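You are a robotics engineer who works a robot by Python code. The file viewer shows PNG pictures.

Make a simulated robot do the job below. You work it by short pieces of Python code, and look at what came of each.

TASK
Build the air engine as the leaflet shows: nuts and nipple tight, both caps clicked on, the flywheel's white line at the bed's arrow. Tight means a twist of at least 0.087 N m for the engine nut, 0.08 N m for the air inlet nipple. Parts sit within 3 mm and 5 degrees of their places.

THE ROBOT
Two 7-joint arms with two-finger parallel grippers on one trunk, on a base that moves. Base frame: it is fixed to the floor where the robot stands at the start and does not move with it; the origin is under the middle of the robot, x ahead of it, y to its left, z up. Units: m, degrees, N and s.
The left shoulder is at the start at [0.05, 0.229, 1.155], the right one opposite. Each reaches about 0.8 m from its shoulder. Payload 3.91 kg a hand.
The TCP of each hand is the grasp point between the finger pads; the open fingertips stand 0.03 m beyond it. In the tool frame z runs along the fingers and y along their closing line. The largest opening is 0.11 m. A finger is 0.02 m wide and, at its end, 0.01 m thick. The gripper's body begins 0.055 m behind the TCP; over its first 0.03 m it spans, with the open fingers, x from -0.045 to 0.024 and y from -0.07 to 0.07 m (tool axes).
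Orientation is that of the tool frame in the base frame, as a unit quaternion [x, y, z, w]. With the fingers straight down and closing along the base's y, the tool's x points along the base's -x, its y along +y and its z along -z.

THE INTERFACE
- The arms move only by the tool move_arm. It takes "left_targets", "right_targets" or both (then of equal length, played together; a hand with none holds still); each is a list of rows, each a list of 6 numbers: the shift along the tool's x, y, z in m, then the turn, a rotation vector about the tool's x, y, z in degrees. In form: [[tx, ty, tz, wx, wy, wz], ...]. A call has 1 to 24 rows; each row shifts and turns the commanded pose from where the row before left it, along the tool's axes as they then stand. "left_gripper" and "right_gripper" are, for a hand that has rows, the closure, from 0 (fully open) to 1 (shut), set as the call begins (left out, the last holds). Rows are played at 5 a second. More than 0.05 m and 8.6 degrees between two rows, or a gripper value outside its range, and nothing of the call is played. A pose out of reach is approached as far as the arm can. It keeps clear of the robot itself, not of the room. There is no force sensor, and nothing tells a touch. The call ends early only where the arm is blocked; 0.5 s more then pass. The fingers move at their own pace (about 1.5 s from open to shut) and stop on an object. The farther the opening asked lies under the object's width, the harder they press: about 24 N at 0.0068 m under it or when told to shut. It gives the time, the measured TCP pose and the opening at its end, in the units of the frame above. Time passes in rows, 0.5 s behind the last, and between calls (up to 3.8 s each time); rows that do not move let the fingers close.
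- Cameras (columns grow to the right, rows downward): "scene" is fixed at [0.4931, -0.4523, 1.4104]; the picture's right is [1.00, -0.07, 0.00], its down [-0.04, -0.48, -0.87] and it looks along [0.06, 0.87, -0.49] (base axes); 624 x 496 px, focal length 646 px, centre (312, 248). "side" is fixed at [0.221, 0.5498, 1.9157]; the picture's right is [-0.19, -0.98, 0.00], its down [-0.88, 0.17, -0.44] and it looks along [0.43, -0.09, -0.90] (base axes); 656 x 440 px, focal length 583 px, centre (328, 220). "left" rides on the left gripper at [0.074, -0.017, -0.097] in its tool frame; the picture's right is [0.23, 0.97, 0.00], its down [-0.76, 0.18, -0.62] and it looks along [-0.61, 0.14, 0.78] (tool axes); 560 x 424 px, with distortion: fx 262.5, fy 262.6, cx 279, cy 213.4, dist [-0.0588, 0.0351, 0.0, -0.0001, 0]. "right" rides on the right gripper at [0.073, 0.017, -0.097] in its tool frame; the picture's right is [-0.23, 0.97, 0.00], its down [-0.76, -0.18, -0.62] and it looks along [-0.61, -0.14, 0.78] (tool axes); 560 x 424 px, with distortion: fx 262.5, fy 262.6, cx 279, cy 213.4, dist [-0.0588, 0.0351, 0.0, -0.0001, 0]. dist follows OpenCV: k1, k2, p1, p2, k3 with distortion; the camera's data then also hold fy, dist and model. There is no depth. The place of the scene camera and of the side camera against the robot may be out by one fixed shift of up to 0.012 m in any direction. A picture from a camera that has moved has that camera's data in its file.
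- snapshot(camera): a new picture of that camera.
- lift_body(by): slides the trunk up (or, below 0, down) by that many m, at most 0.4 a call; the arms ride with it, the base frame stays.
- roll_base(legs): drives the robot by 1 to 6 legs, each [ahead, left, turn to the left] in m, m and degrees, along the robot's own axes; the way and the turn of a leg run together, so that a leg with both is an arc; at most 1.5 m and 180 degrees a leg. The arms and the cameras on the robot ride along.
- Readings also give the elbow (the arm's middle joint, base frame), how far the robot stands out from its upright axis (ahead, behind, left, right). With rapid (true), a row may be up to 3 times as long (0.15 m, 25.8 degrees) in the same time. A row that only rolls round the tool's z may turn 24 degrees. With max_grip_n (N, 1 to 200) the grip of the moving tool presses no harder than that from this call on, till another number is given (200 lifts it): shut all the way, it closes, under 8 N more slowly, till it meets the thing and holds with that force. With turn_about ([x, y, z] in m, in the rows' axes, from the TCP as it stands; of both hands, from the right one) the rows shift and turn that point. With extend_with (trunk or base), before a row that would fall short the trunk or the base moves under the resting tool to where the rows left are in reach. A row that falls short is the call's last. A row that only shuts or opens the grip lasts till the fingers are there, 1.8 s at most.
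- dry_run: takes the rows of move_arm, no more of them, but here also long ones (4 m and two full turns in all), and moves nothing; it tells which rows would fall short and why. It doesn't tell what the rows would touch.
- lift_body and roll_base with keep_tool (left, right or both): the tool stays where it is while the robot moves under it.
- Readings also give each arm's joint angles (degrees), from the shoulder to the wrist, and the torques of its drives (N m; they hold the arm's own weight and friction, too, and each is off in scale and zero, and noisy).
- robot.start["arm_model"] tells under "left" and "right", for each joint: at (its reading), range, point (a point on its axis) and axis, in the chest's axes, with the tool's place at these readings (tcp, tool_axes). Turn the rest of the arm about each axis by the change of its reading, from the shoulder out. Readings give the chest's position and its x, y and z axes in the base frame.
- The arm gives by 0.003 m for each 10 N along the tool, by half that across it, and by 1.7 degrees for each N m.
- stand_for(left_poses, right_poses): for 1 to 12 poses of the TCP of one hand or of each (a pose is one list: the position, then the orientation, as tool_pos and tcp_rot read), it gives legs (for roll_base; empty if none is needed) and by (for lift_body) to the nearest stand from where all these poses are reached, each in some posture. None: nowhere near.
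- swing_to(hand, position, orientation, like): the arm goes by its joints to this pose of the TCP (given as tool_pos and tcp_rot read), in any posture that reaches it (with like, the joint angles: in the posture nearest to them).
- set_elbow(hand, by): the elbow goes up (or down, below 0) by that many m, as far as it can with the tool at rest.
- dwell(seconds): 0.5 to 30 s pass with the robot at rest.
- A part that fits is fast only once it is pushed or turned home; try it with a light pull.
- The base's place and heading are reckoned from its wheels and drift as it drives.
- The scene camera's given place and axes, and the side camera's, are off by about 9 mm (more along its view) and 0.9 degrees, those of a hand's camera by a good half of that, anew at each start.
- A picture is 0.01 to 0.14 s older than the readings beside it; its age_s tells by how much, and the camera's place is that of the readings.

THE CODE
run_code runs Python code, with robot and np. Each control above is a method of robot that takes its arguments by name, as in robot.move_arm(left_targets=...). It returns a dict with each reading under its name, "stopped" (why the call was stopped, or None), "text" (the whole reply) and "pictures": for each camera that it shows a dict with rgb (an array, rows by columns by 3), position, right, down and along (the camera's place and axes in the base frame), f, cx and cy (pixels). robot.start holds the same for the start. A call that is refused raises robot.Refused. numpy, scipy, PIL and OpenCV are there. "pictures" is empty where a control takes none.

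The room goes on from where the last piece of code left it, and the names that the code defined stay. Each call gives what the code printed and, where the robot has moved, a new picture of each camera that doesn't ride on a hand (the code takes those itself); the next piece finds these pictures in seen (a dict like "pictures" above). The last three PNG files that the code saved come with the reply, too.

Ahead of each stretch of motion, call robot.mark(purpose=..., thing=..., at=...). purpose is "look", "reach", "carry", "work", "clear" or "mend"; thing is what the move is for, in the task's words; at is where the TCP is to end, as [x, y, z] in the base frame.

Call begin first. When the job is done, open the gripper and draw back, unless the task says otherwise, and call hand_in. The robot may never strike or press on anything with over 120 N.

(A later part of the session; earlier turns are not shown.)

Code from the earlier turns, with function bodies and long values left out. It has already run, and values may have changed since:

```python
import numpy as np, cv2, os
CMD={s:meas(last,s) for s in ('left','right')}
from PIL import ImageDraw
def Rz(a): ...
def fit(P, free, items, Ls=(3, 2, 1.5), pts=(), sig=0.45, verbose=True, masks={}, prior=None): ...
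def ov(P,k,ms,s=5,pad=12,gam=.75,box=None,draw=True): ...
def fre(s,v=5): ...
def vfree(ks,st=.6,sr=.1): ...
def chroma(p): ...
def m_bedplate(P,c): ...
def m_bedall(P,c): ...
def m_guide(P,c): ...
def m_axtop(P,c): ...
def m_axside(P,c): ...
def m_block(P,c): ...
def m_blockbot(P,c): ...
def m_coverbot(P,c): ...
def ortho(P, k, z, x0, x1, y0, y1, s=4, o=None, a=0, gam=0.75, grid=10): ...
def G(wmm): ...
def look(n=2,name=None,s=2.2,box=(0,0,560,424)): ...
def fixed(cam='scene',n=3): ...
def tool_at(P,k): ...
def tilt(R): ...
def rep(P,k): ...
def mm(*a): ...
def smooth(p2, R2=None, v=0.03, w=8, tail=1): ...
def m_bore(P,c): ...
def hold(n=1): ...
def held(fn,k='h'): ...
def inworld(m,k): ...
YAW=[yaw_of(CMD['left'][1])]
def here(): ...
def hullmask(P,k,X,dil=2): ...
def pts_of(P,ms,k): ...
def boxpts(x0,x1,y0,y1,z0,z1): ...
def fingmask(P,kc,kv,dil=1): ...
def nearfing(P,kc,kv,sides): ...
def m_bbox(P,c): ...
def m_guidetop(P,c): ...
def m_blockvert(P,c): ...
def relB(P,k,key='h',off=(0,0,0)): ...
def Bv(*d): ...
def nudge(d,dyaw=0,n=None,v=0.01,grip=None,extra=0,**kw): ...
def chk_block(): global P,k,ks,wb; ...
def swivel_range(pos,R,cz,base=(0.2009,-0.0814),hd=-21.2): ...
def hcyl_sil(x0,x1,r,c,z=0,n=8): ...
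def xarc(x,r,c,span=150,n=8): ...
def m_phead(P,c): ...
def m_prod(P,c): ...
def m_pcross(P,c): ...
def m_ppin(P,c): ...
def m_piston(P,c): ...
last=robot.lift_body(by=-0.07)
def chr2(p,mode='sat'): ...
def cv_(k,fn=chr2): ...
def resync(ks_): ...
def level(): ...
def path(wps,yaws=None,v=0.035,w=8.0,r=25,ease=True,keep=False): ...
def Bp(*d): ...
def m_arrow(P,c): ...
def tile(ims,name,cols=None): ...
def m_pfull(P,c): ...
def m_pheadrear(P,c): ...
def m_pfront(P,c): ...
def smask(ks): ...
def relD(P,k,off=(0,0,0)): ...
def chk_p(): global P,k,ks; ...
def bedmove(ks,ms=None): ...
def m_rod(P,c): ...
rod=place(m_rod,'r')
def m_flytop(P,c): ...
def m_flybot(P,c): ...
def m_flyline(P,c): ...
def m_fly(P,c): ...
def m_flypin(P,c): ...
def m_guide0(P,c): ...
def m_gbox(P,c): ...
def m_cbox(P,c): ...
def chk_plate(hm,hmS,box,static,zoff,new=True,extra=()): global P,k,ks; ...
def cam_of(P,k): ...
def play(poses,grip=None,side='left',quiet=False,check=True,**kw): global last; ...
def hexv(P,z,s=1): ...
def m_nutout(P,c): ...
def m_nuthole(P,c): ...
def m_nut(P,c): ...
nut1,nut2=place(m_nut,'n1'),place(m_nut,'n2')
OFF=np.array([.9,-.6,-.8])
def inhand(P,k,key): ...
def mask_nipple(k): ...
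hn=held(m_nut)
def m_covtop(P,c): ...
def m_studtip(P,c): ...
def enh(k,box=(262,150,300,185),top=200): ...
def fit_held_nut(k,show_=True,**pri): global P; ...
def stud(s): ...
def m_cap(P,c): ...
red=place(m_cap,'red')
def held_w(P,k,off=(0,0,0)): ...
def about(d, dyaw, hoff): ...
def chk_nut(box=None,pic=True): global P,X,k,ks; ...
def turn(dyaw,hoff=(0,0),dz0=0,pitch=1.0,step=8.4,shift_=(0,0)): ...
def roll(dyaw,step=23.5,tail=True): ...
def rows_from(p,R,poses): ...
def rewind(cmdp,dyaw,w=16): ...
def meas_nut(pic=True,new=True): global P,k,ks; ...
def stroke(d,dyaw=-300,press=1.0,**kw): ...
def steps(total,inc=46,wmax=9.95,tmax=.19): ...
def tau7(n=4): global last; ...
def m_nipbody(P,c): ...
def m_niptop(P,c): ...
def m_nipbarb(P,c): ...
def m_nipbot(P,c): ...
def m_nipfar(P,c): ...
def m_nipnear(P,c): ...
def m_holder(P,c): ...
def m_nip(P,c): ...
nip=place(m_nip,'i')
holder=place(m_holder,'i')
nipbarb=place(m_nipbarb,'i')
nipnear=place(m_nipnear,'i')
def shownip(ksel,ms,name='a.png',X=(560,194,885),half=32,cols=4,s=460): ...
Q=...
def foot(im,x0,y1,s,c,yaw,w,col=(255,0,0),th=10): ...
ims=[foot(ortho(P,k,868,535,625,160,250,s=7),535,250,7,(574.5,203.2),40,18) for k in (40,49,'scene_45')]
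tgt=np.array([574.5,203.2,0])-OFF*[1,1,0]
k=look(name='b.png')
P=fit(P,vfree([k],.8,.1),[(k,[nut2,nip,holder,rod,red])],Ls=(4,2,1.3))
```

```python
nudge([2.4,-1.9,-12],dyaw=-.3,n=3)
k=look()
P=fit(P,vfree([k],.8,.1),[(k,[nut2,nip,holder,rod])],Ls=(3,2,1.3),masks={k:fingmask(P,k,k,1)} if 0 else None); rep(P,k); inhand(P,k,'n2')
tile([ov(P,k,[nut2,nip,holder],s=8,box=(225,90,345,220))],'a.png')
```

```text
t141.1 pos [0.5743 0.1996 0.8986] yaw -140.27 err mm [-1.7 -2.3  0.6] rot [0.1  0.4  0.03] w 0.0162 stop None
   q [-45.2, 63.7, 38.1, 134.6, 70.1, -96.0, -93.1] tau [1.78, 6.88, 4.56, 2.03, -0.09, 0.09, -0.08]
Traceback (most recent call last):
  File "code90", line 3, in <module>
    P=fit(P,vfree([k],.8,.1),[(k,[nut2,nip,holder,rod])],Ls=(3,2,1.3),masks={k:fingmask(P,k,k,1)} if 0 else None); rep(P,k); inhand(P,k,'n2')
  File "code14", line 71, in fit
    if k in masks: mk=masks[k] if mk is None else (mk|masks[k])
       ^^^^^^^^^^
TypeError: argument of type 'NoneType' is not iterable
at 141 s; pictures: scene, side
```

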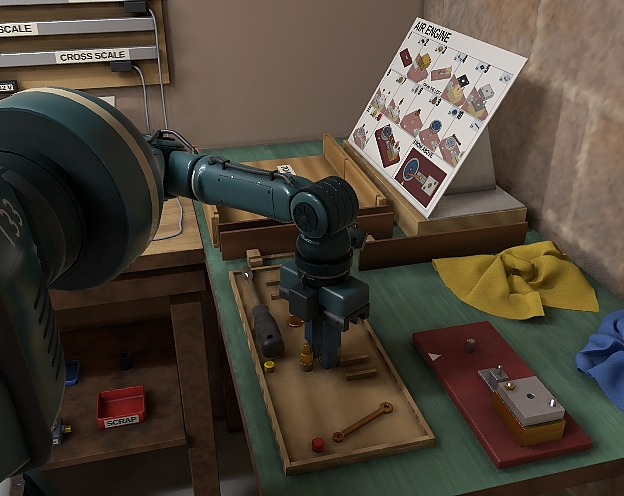

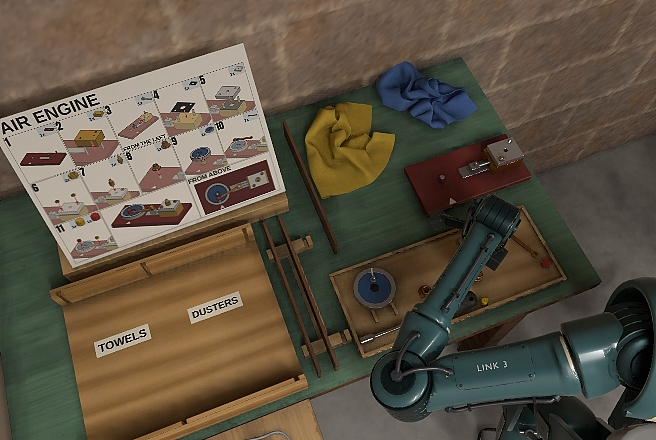

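```python
P=fit(P,vfree([k],1.2,.1),[(k,[nut2,nip,holder,rod])],Ls=(4,3,2,1.3),masks={k:fingmask(P,k,k,1)}); rep(P,k); inhand(P,k,'n2')
tile([ov(P,enh(k),[nut2,nip,holder],s=8,box=(225,90,345,220)),ov(P,k,[nut2,nip,holder,rod],s=2,box=(0,0,560,424))],'a.png')
```

```text
code23:4: RuntimeWarning: invalid value encountered in cast
  cv2.fillConvexPoly(m,cv2.convexHull(np.int32(np.round(proj(c,np.array(X)*1e-3)))),1)
v82_0=0.94(0.25) v82_1=-0.45(0.26) v82_2=-0.26(0.27) v82_3=0.03(0.09) v82_4=0.00(0.09) v82_5=-0.10(0.05)
  n,med px: [(82, 87, 0.16)]
view 82 tool [576.05 200.85 898.22] yaw -140.16 tilt [0.2 0.3] | -cmd [ 0.05 -1.05  0.22] [0.2  0.3  0.14] | raw [-0.4  1.5 -0.1] read [-1.8 -1.2  0.4] fk [-1.4  0.3  1.2]
n2 in hand [ -0.38  -2.59 -26.52] angle 180.2
at 141 s; pictures: a.png
```

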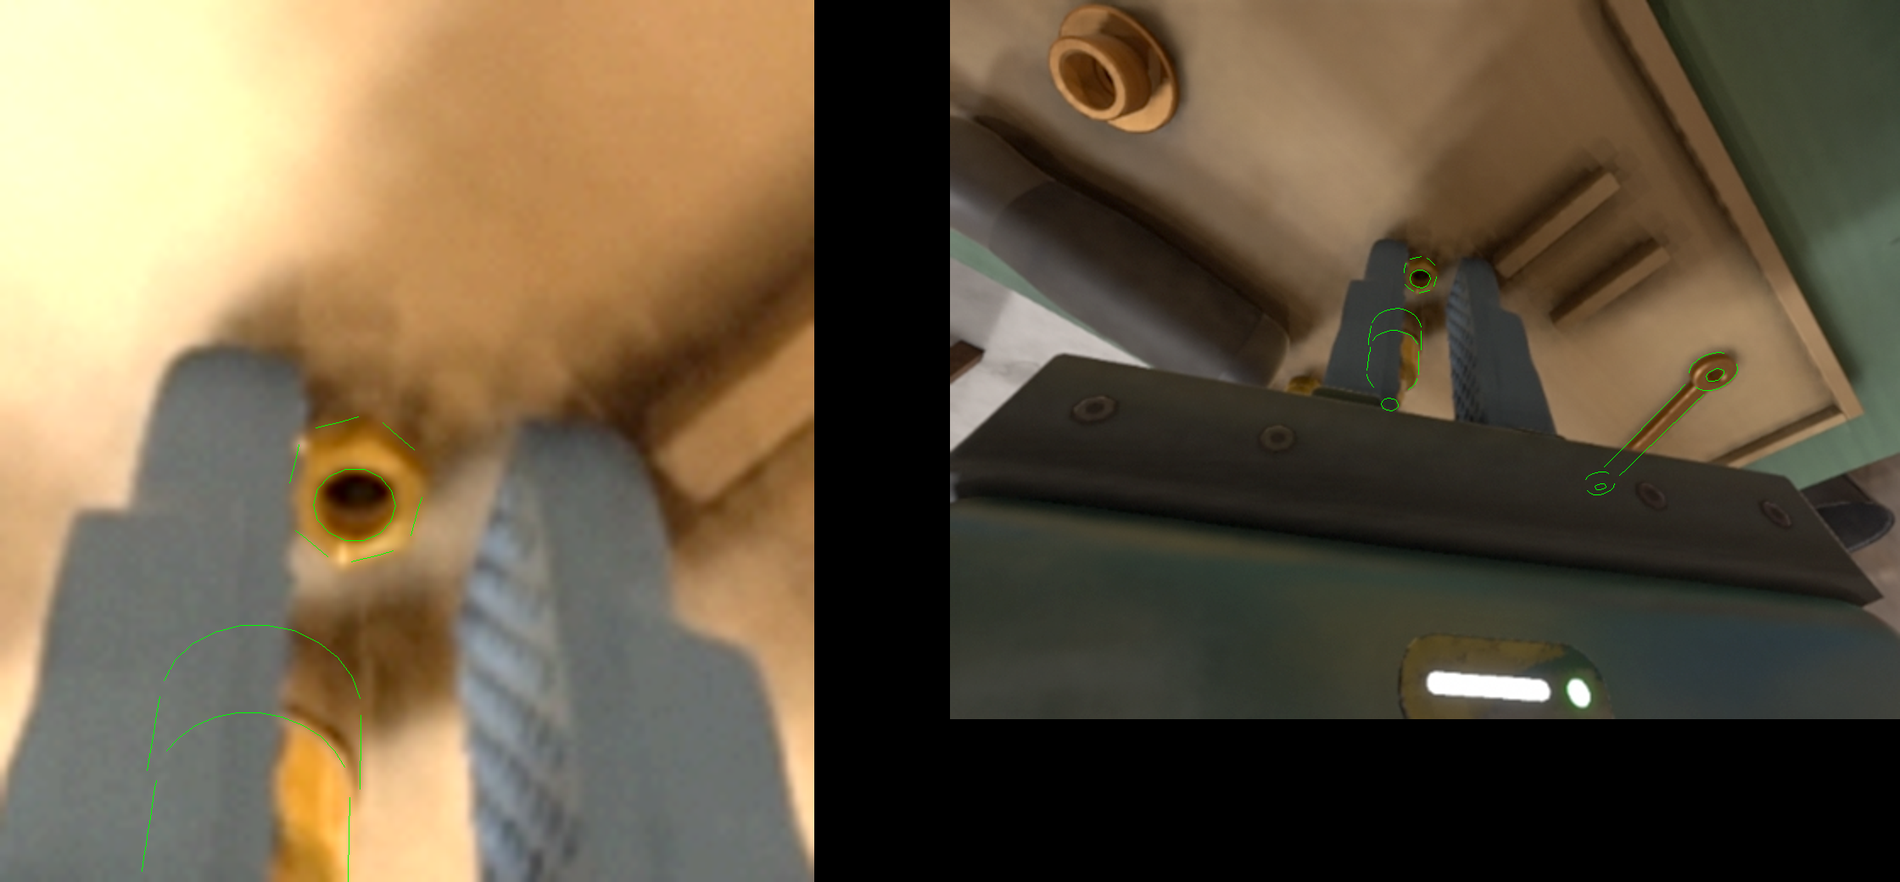

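```python
play(hold(1),grip=1.0)
k=look()
P.update(hx=-.4,hy=0,hz=-26.5,ha=0,hrx=0,hry=0)
e=fit_held_nut(k,hx=1.2,hz=.25)
tile([ov(P,('f',e),[hn],s=12,box=(245,125,320,200))],'a.png')
```

```text
t141.7 pos [0.5742 0.1997 0.8986] yaw -140.27 err mm [-1.8 -2.2  0.6] rot [0.1  0.4  0.03] w 0.0093 stop None
   q [-45.2, 63.7, 38.1, 134.6, 70.1, -96.0, -93.2] tau [2.01, 7.14, 4.56, 2.16, -0.08, 0.07, 0.0]
hx=-0.38(0.15) hy=-0.12(0.10) hz=-26.52(0.24) ha=-0.07(0.97)
  n,med px: [(('f', 85), 24, 0.27)]
at 142 s; pictures: scene, side, a.png
```

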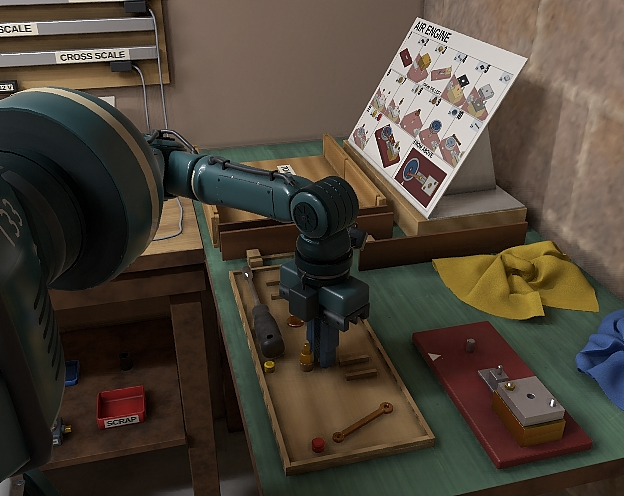

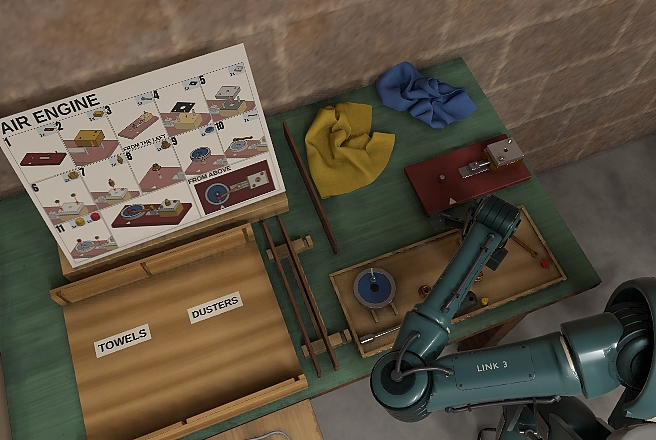

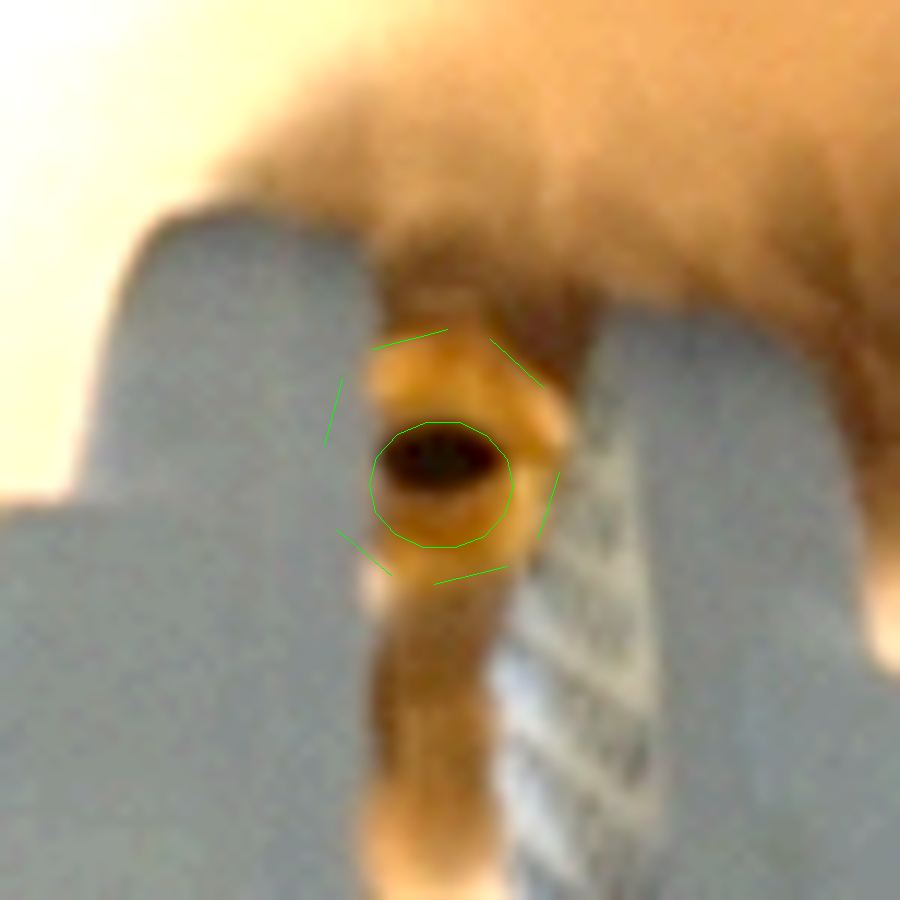

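```python
S=stud(1); print(S)
h=np.array([P['hx'],P['hy'],0]); yw=62
tgt=S-Rz(yw)@h+[0,0,3+5+26.5]-OFF
robot.mark(purpose='carry',thing='engine nut 2',at=list(np.round((S+[0,0,29])*1e-3,4)))
p=here()
play(path([[p[0],p[1],950],[p[0]+40,p[1]-25,985],[tgt[0],tgt[1],985],tgt],yw,w=8.3))
chk_nut()
```

```text
[810.063   44.4282 920.1127]
t148.3 pos [0.8096 0.0469 0.9563] yaw 62.36 err mm [0.36 1.48 0.89] rot [ 0.22 -0.14  0.36] w 0.0094 stop None
   q [-61.0, 136.7, 38.6, 82.6, 116.9, -64.8, 107.2] tau [13.17, 2.81, 4.8, -2.08, -0.06, 0.04, -0.04]
view 86 tool [809.96  47.3  955.9 ] yaw 62.31 tilt [ 0.23 -0.03] | -cmd [0.72 1.88 0.49] [ 0.23 -0.03  0.31] | raw [-1.1 -1.4 -0.9] read [-0.4 -0.4  0.4] fk [-0.1 -0.3 -0.1]
hx=-0.35(0.12) hy=-0.11(0.09) hz=-26.52(0.19) ha=-0.10(0.96)
  n,med px: [(('f', 87), 22, 0.14)]
nut bottom - stud tip [-0.15  2.63  4.27] above cover 9.83
at 148 s; pictures: scene, side, a.png
```

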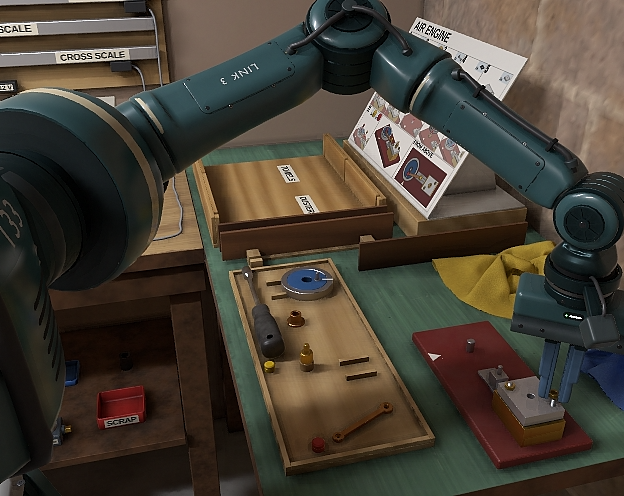

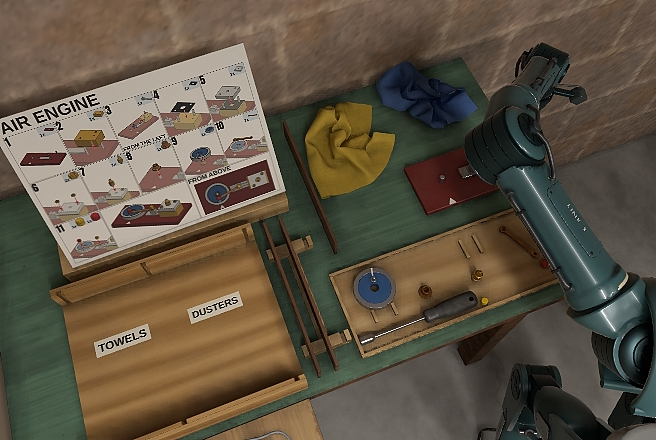

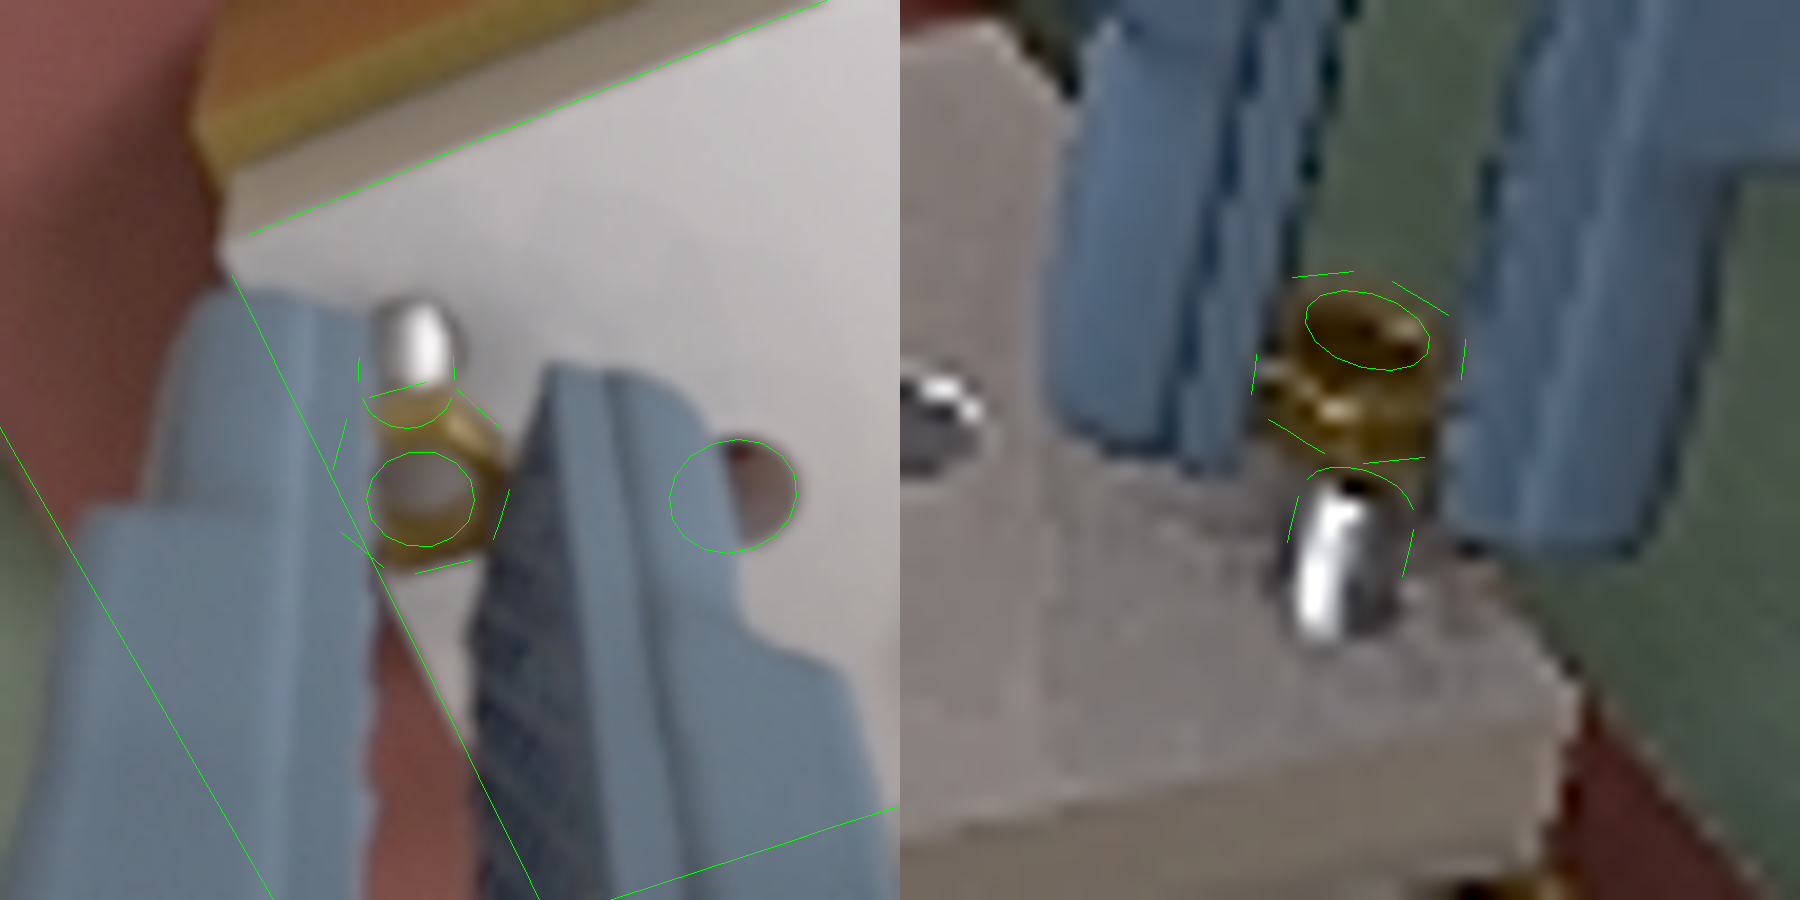

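```python
nudge([-.1,-2.0,-3.0],dyaw=-.3,n=2)
chk_nut()
```

```text
t149.0 pos [0.8093 0.0438 0.9539] yaw 61.75 err mm [0.16 0.38 1.49] rot [ 0.22 -0.14  0.05] w 0.0094 stop None
   q [-61.4, 137.1, 38.7, 82.5, 116.9, -64.5, 107.1] tau [13.04, 3.64, 5.09, -2.18, -0.1, 0.1, -0.07]
view 88 tool [809.65  44.14 953.43] yaw 61.79 tilt [ 0.23 -0.02] | -cmd [0.52 0.72 1.02] [ 0.23 -0.02  0.09] | raw [-0.4 -2.3 -0.6] read [-0.4 -0.3  0.5] fk [0. 0. 0.]
hx=-0.29(0.13) hy=0.01(0.09) hz=-26.50(0.19) ha=-0.04(0.97)
  n,med px: [(('f', 89), 22, 0.19)]
nut bottom - stud tip [-0.55 -0.41  1.82] above cover 7.39
at 149 s; pictures: scene, side, a.png
```

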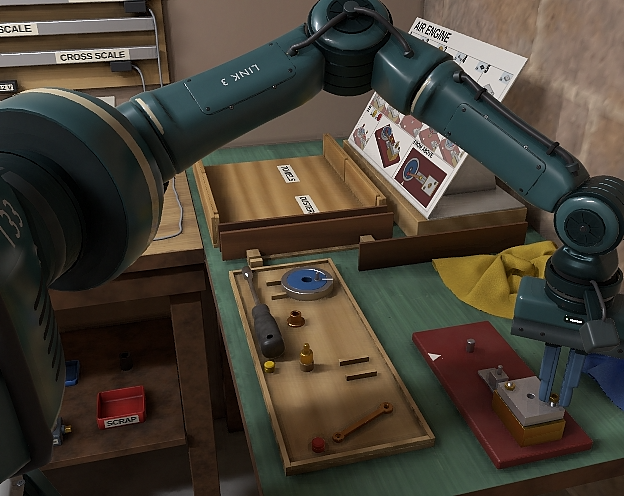

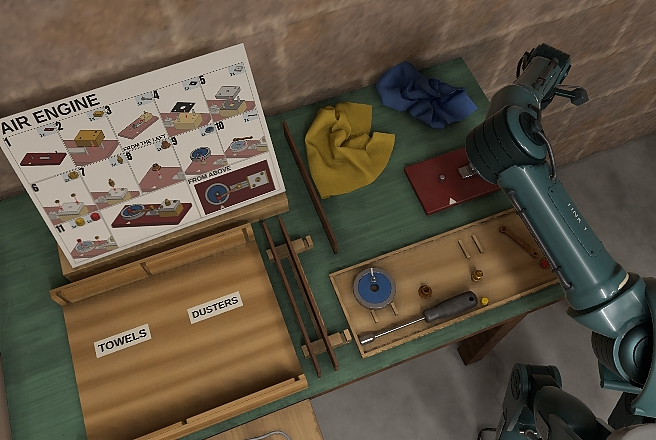

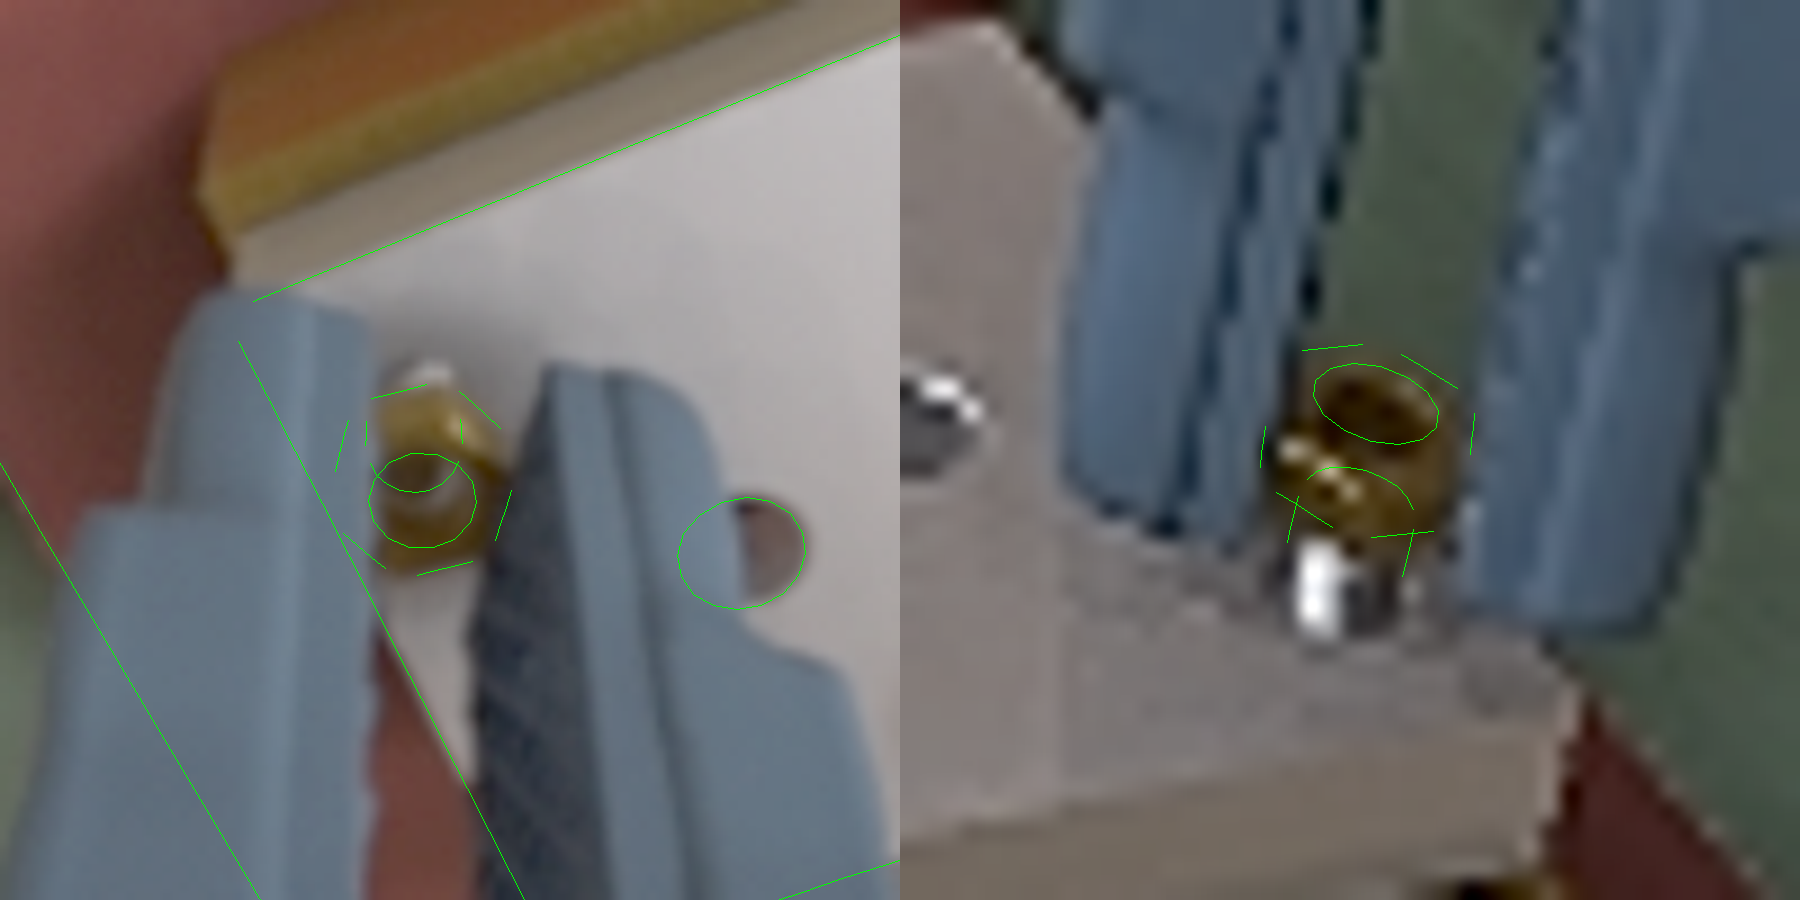

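```python
nudge([.2,.2,-4.8],n=2)
chk_nut()
```

```text
t149.6 pos [0.8104 0.0444 0.9502] yaw 61.75 err mm [1.06 0.78 2.59] rot [ 0.27 -0.24  0.05] w 0.0094 stop None
   q [-61.9, 137.3, 38.7, 82.3, 116.7, -64.1, 107.0] tau [10.23, 3.77, 4.14, -1.43, 0.19, 0.55, 0.01]
view 90 tool [810.24  44.8  950.05] yaw 61.77 tilt [ 0.2  -0.08] | -cmd [0.9  1.17 2.44] [ 0.2  -0.08  0.07] | raw [-0.9 -1.3 -0.3] read [ 0.2 -0.4  0.1] fk [-0.1 -0.7  0.2]
hx=-0.18(0.14) hy=0.06(0.11) hz=-26.47(0.19) ha=-0.17(0.98)
  n,med px: [(('f', 91), 21, 0.19)]
nut bottom - stud tip [ 0.08  0.35 -1.53] above cover 4.04
at 150 s; pictures: scene, side, a.png
```

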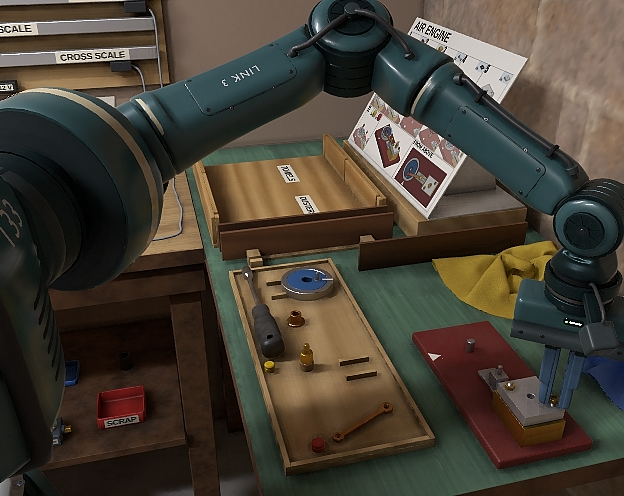

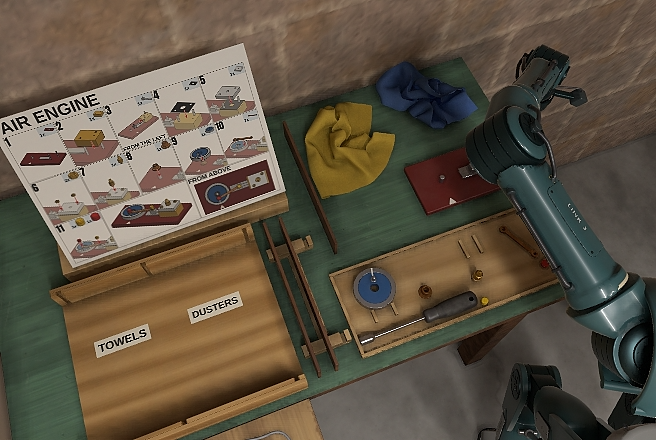

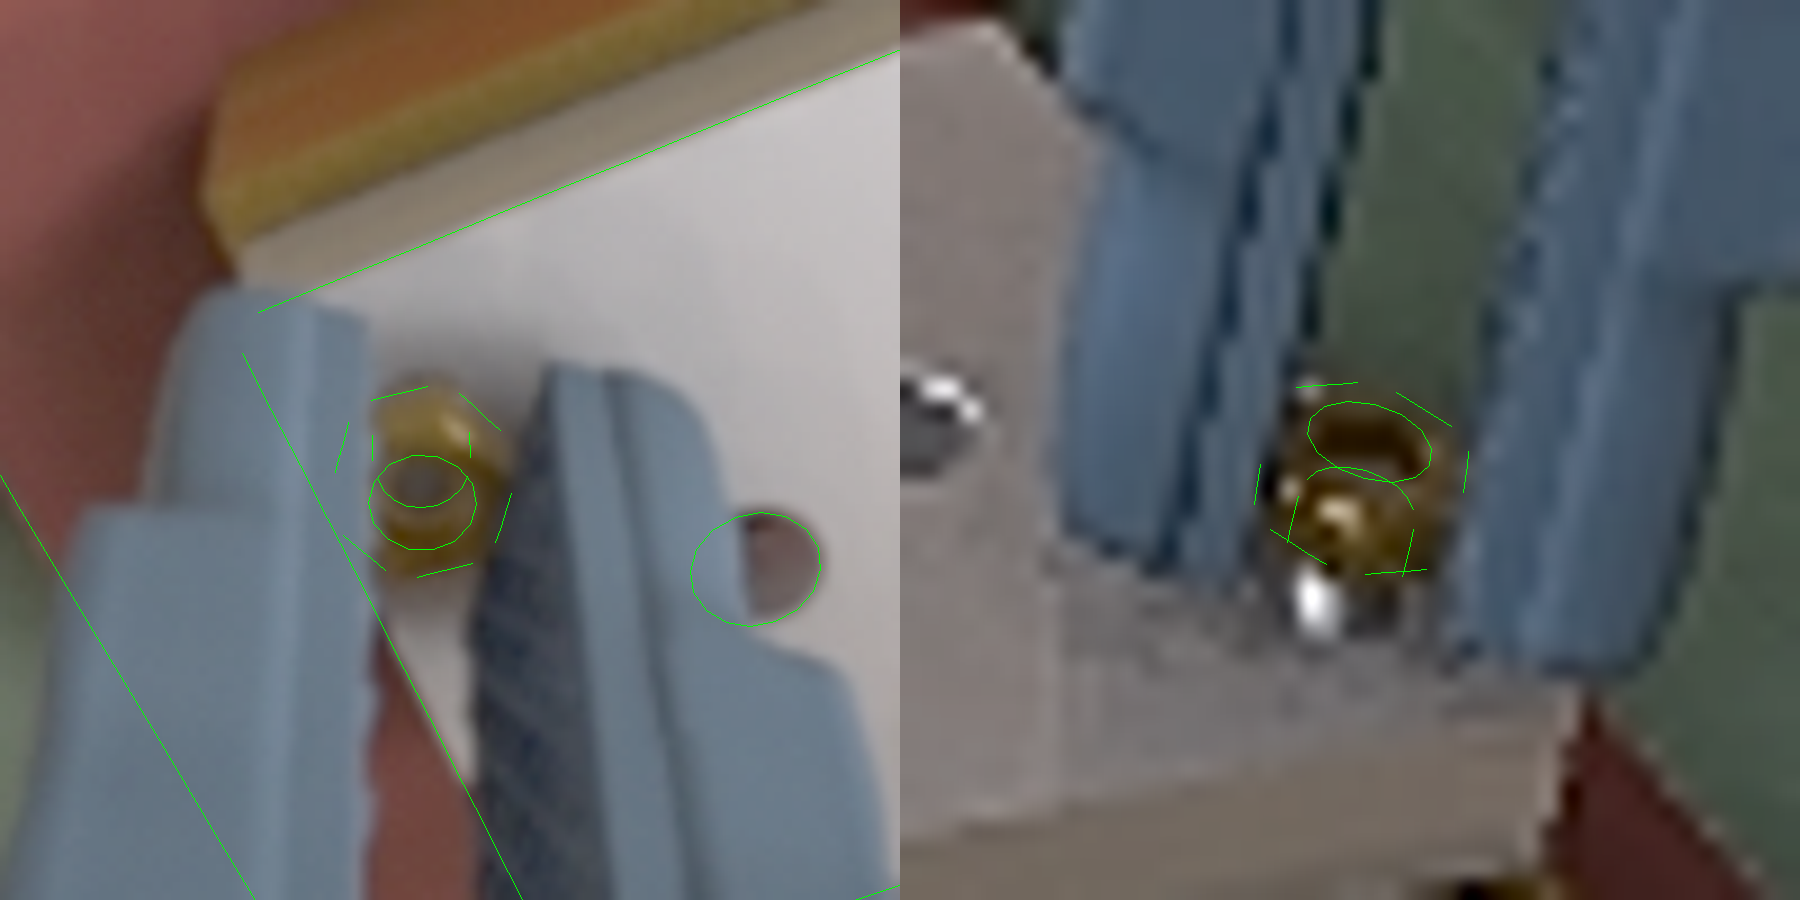

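```python
robot.mark(purpose='work',thing='engine nut 2',at=[.810,.0444,.949])
play(roll(-267))
P.update(Nx=810.0,Ny=44.5,Nz=P['Cz']+5+3.1,Na=YAW[0])
meas_nut()
```

```text
t152.4 pos [0.809  0.044  0.9493] yaw 154.71 err mm [-0.34  0.38  1.69] rot [-0.05 -0.22  0.01] w 0.0093 stop None
   q [-64.8, 134.4, 45.0, 82.6, 112.2, -67.3, -158.4] tau [11.36, 2.71, 4.71, -0.64, 0.33, -0.15, -0.04]
view 92 tool [810.39  44.77 949.65] yaw 154.70 tilt [ 0.01 -0.22] | -cmd [1.05 1.15 2.04] [ 0.01 -0.22  0.  ] | raw [-1.  -1.4 -0.5] read [-1.4 -0.8 -0.4] fk [-1.8 -0.6 -1.9]
Nx=810.01(0.19) Ny=44.48(0.17) Nz=922.58(0.42) Na=-204.24(5.99)
  n,med px: [(93, 8, 0.2)]
N in hand [  0.31   0.47 -27.06] angle -358.9
gap under nut 3.04
at 152 s; pictures: scene, side, a.png
```

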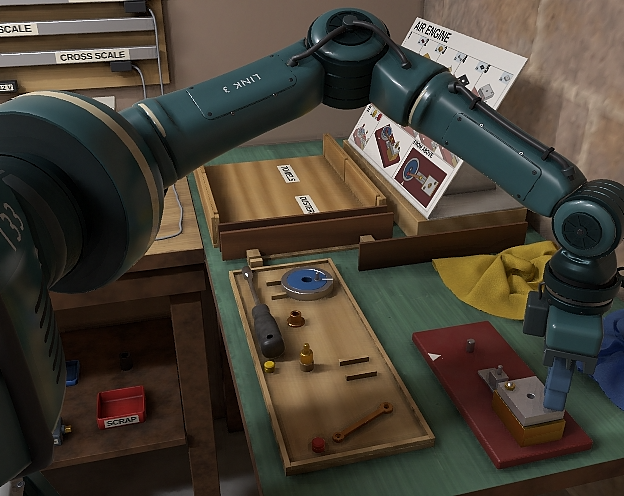

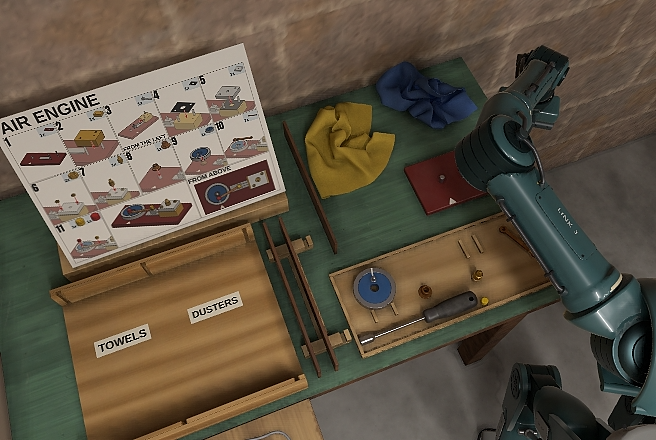

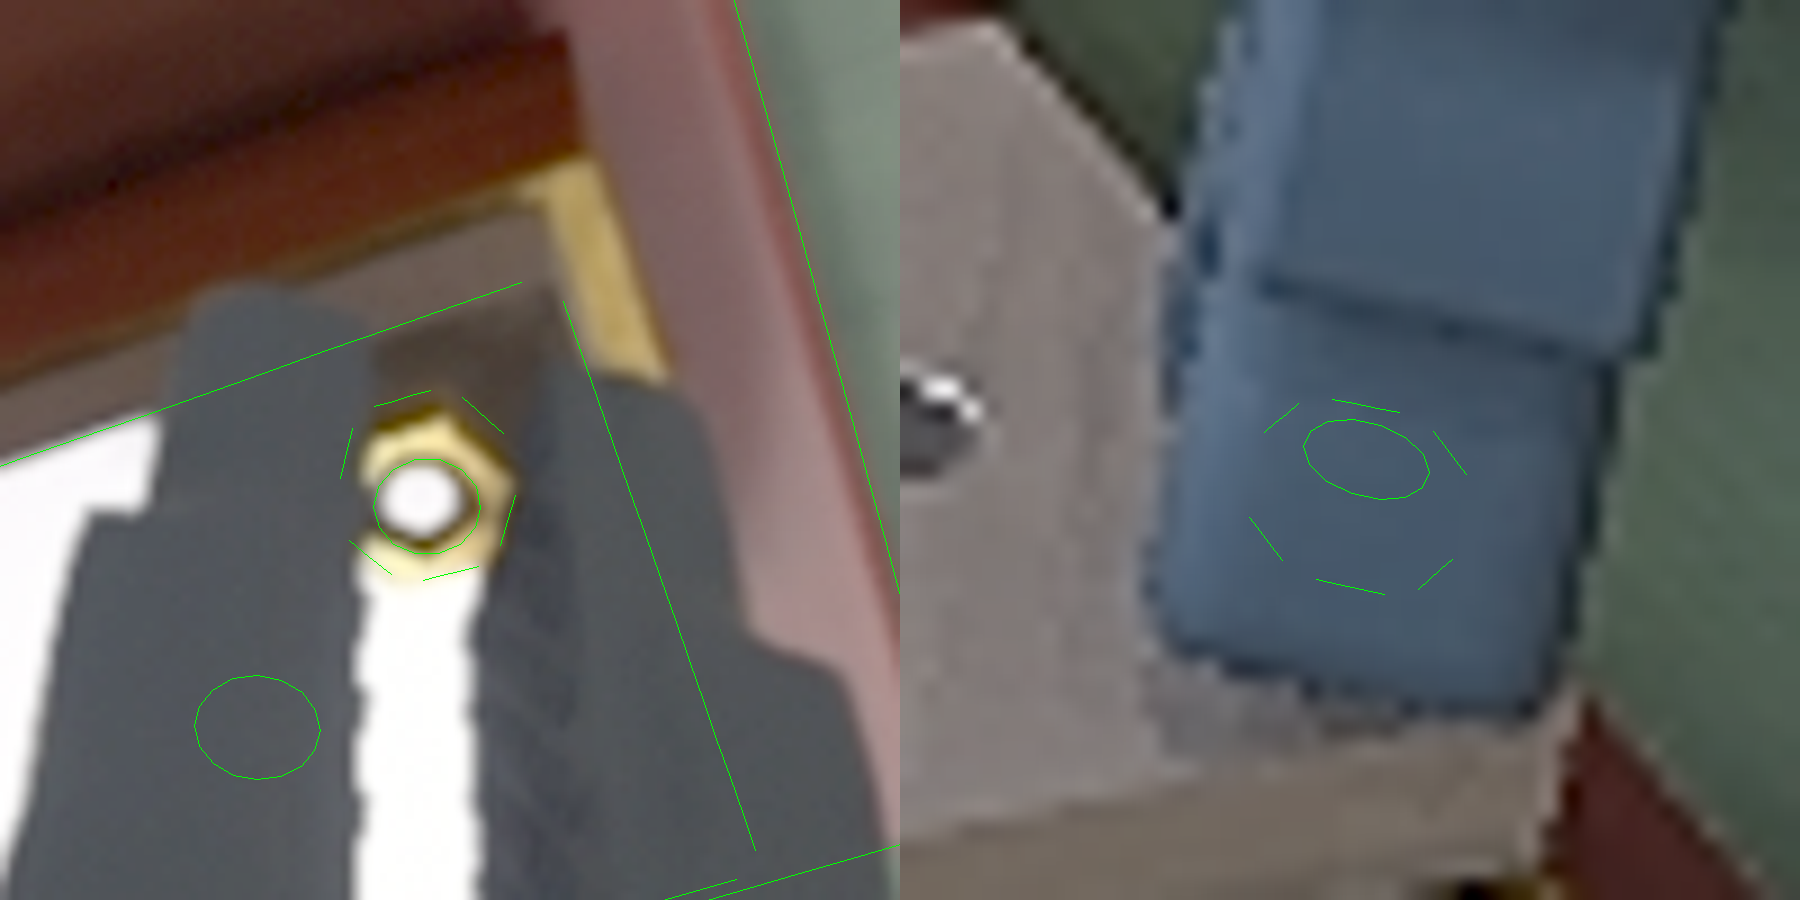

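```python
rewind([809.4,43.7,947.6],300)
meas_nut()
```

```text
t156.3 pos [0.8104 0.0438 0.9461] yaw 95.11 err mm [ 1.   0.1 -1.5] rot [-0.09  0.24  0.41] w 0.0162 stop None
   q [-58.1, 141.8, 29.5, 82.0, 125.2, -59.1, 136.6] tau [13.88, 3.83, 3.87, -2.82, -0.13, 0.13, -0.01]
view 94 tool [810.24  44.96 946.09] yaw 95.16 tilt [-0.08  0.27] | -cmd [ 0.84  1.26 -1.51] [-0.08  0.27  0.46] | raw [-0.1 -0.4  1.4] read [ 0.2 -1.2  0. ] fk [-0.4 -0.3  0.7]
Nx=809.94(0.12) Ny=44.61(0.17) Nz=922.81(0.33) Na=-204.19(3.21)
  n,med px: [(95, 28, 0.24), ('scene_51', 10, 0.34)]
N in hand [ -0.3    0.21 -23.28] angle -299.4
gap under nut 3.26
at 156 s; pictures: scene, side, a.png
```

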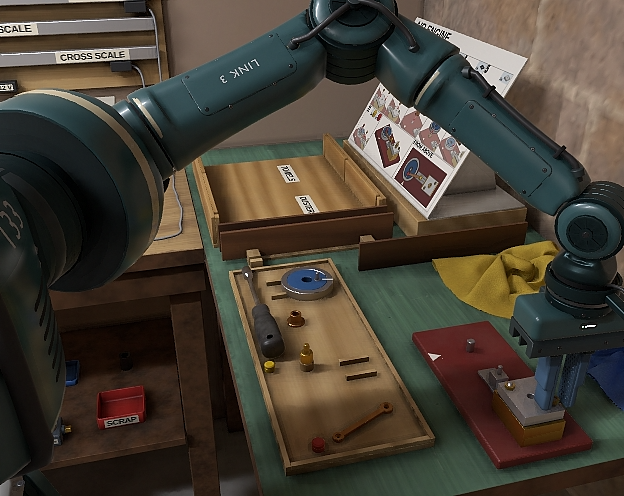

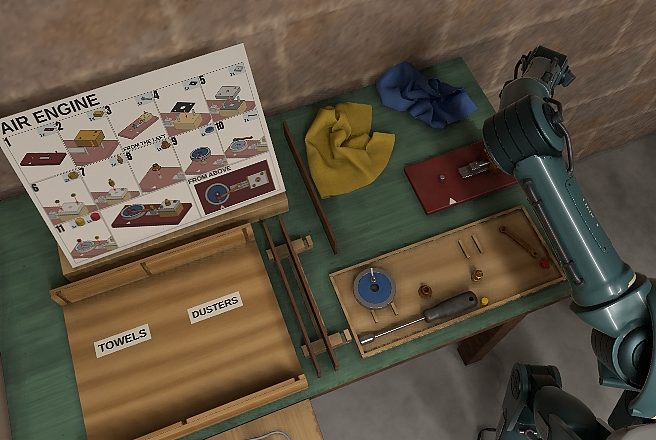

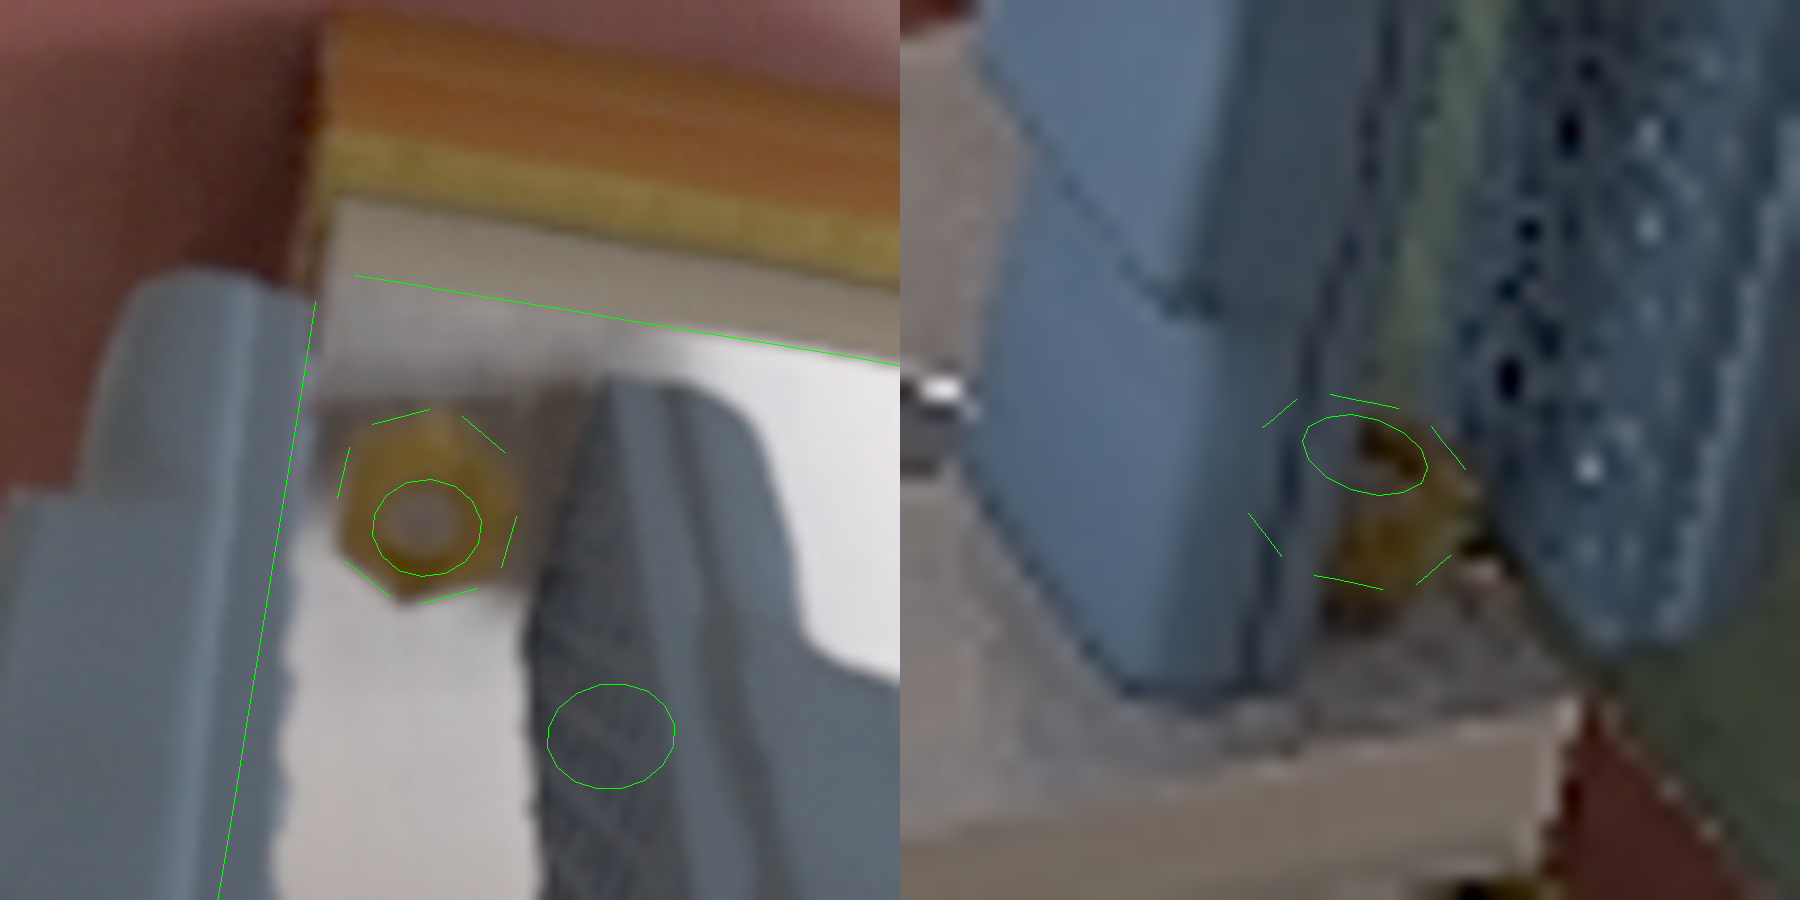

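```python
def stroke2(d,dyaw=-300,press=.8):
    if np.abs(d).max()>0: nudge(d,n=1,grip=1.0,quiet=True)
    else: play(hold(1),grip=1.0,quiet=True)
    assert last['left_width']<.0105,last['left_width']
    p0,R0=CMD['left']; first=(p0-[0,0,press*1e-3],Rz(-8)@R0); YAW[0]-=8
    CMD['left']=first; ps=[first]+roll(dyaw+8); CMD['left']=(p0,R0)
    return play(ps)
stroke2(np.array([0,0,1.2]))
rewind([809.4,43.7,948.3],300)
P.update(Nz=P['Nz']-.83,Na=P['Na'])
meas_nut()
```

```text
t160.3 pos [0.8103 0.0445 0.9481] yaw 154.59 err mm [0.9 0.8 0.1] rot [-0.05 -0.22 -0.11] w 0.0094 stop None
   q [-66.1, 133.9, 46.7, 82.6, 110.8, -67.9, -158.1] tau [13.8, 2.46, 5.64, -1.06, 0.13, -0.27, -0.03]
t164.3 pos [0.8082 0.0451 0.9485] yaw 95.19 err mm [-1.2  1.4  0.2] rot [-0.08  0.08  0.49] w 0.0163 stop None
   q [-58.2, 141.2, 30.0, 82.3, 124.5, -59.4, 136.8] tau [13.18, 3.88, 4.46, -2.9, 0.02, 0.01, -0.09]
view 96 tool [808.84  45.98 947.99] yaw 95.20 tilt [-0.05  0.15] | -cmd [-0.56  2.28 -0.31] [-0.05  0.15  0.5 ] | raw [ 0.5 -1.   0.5] read [-0.6 -0.9  0.5] fk [-0.3 -0.9  0.6]
Nx=809.84(0.10) Ny=44.69(0.14) Nz=922.04(0.25) Na=-205.26(3.35)
  n,med px: [(97, 32, 0.32), ('scene_52', 20, 0.23)]
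N in hand [ -1.35  -0.95 -25.95] angle -300.5
gap under nut 2.49
at 164 s; pictures: scene, side, a.png
```

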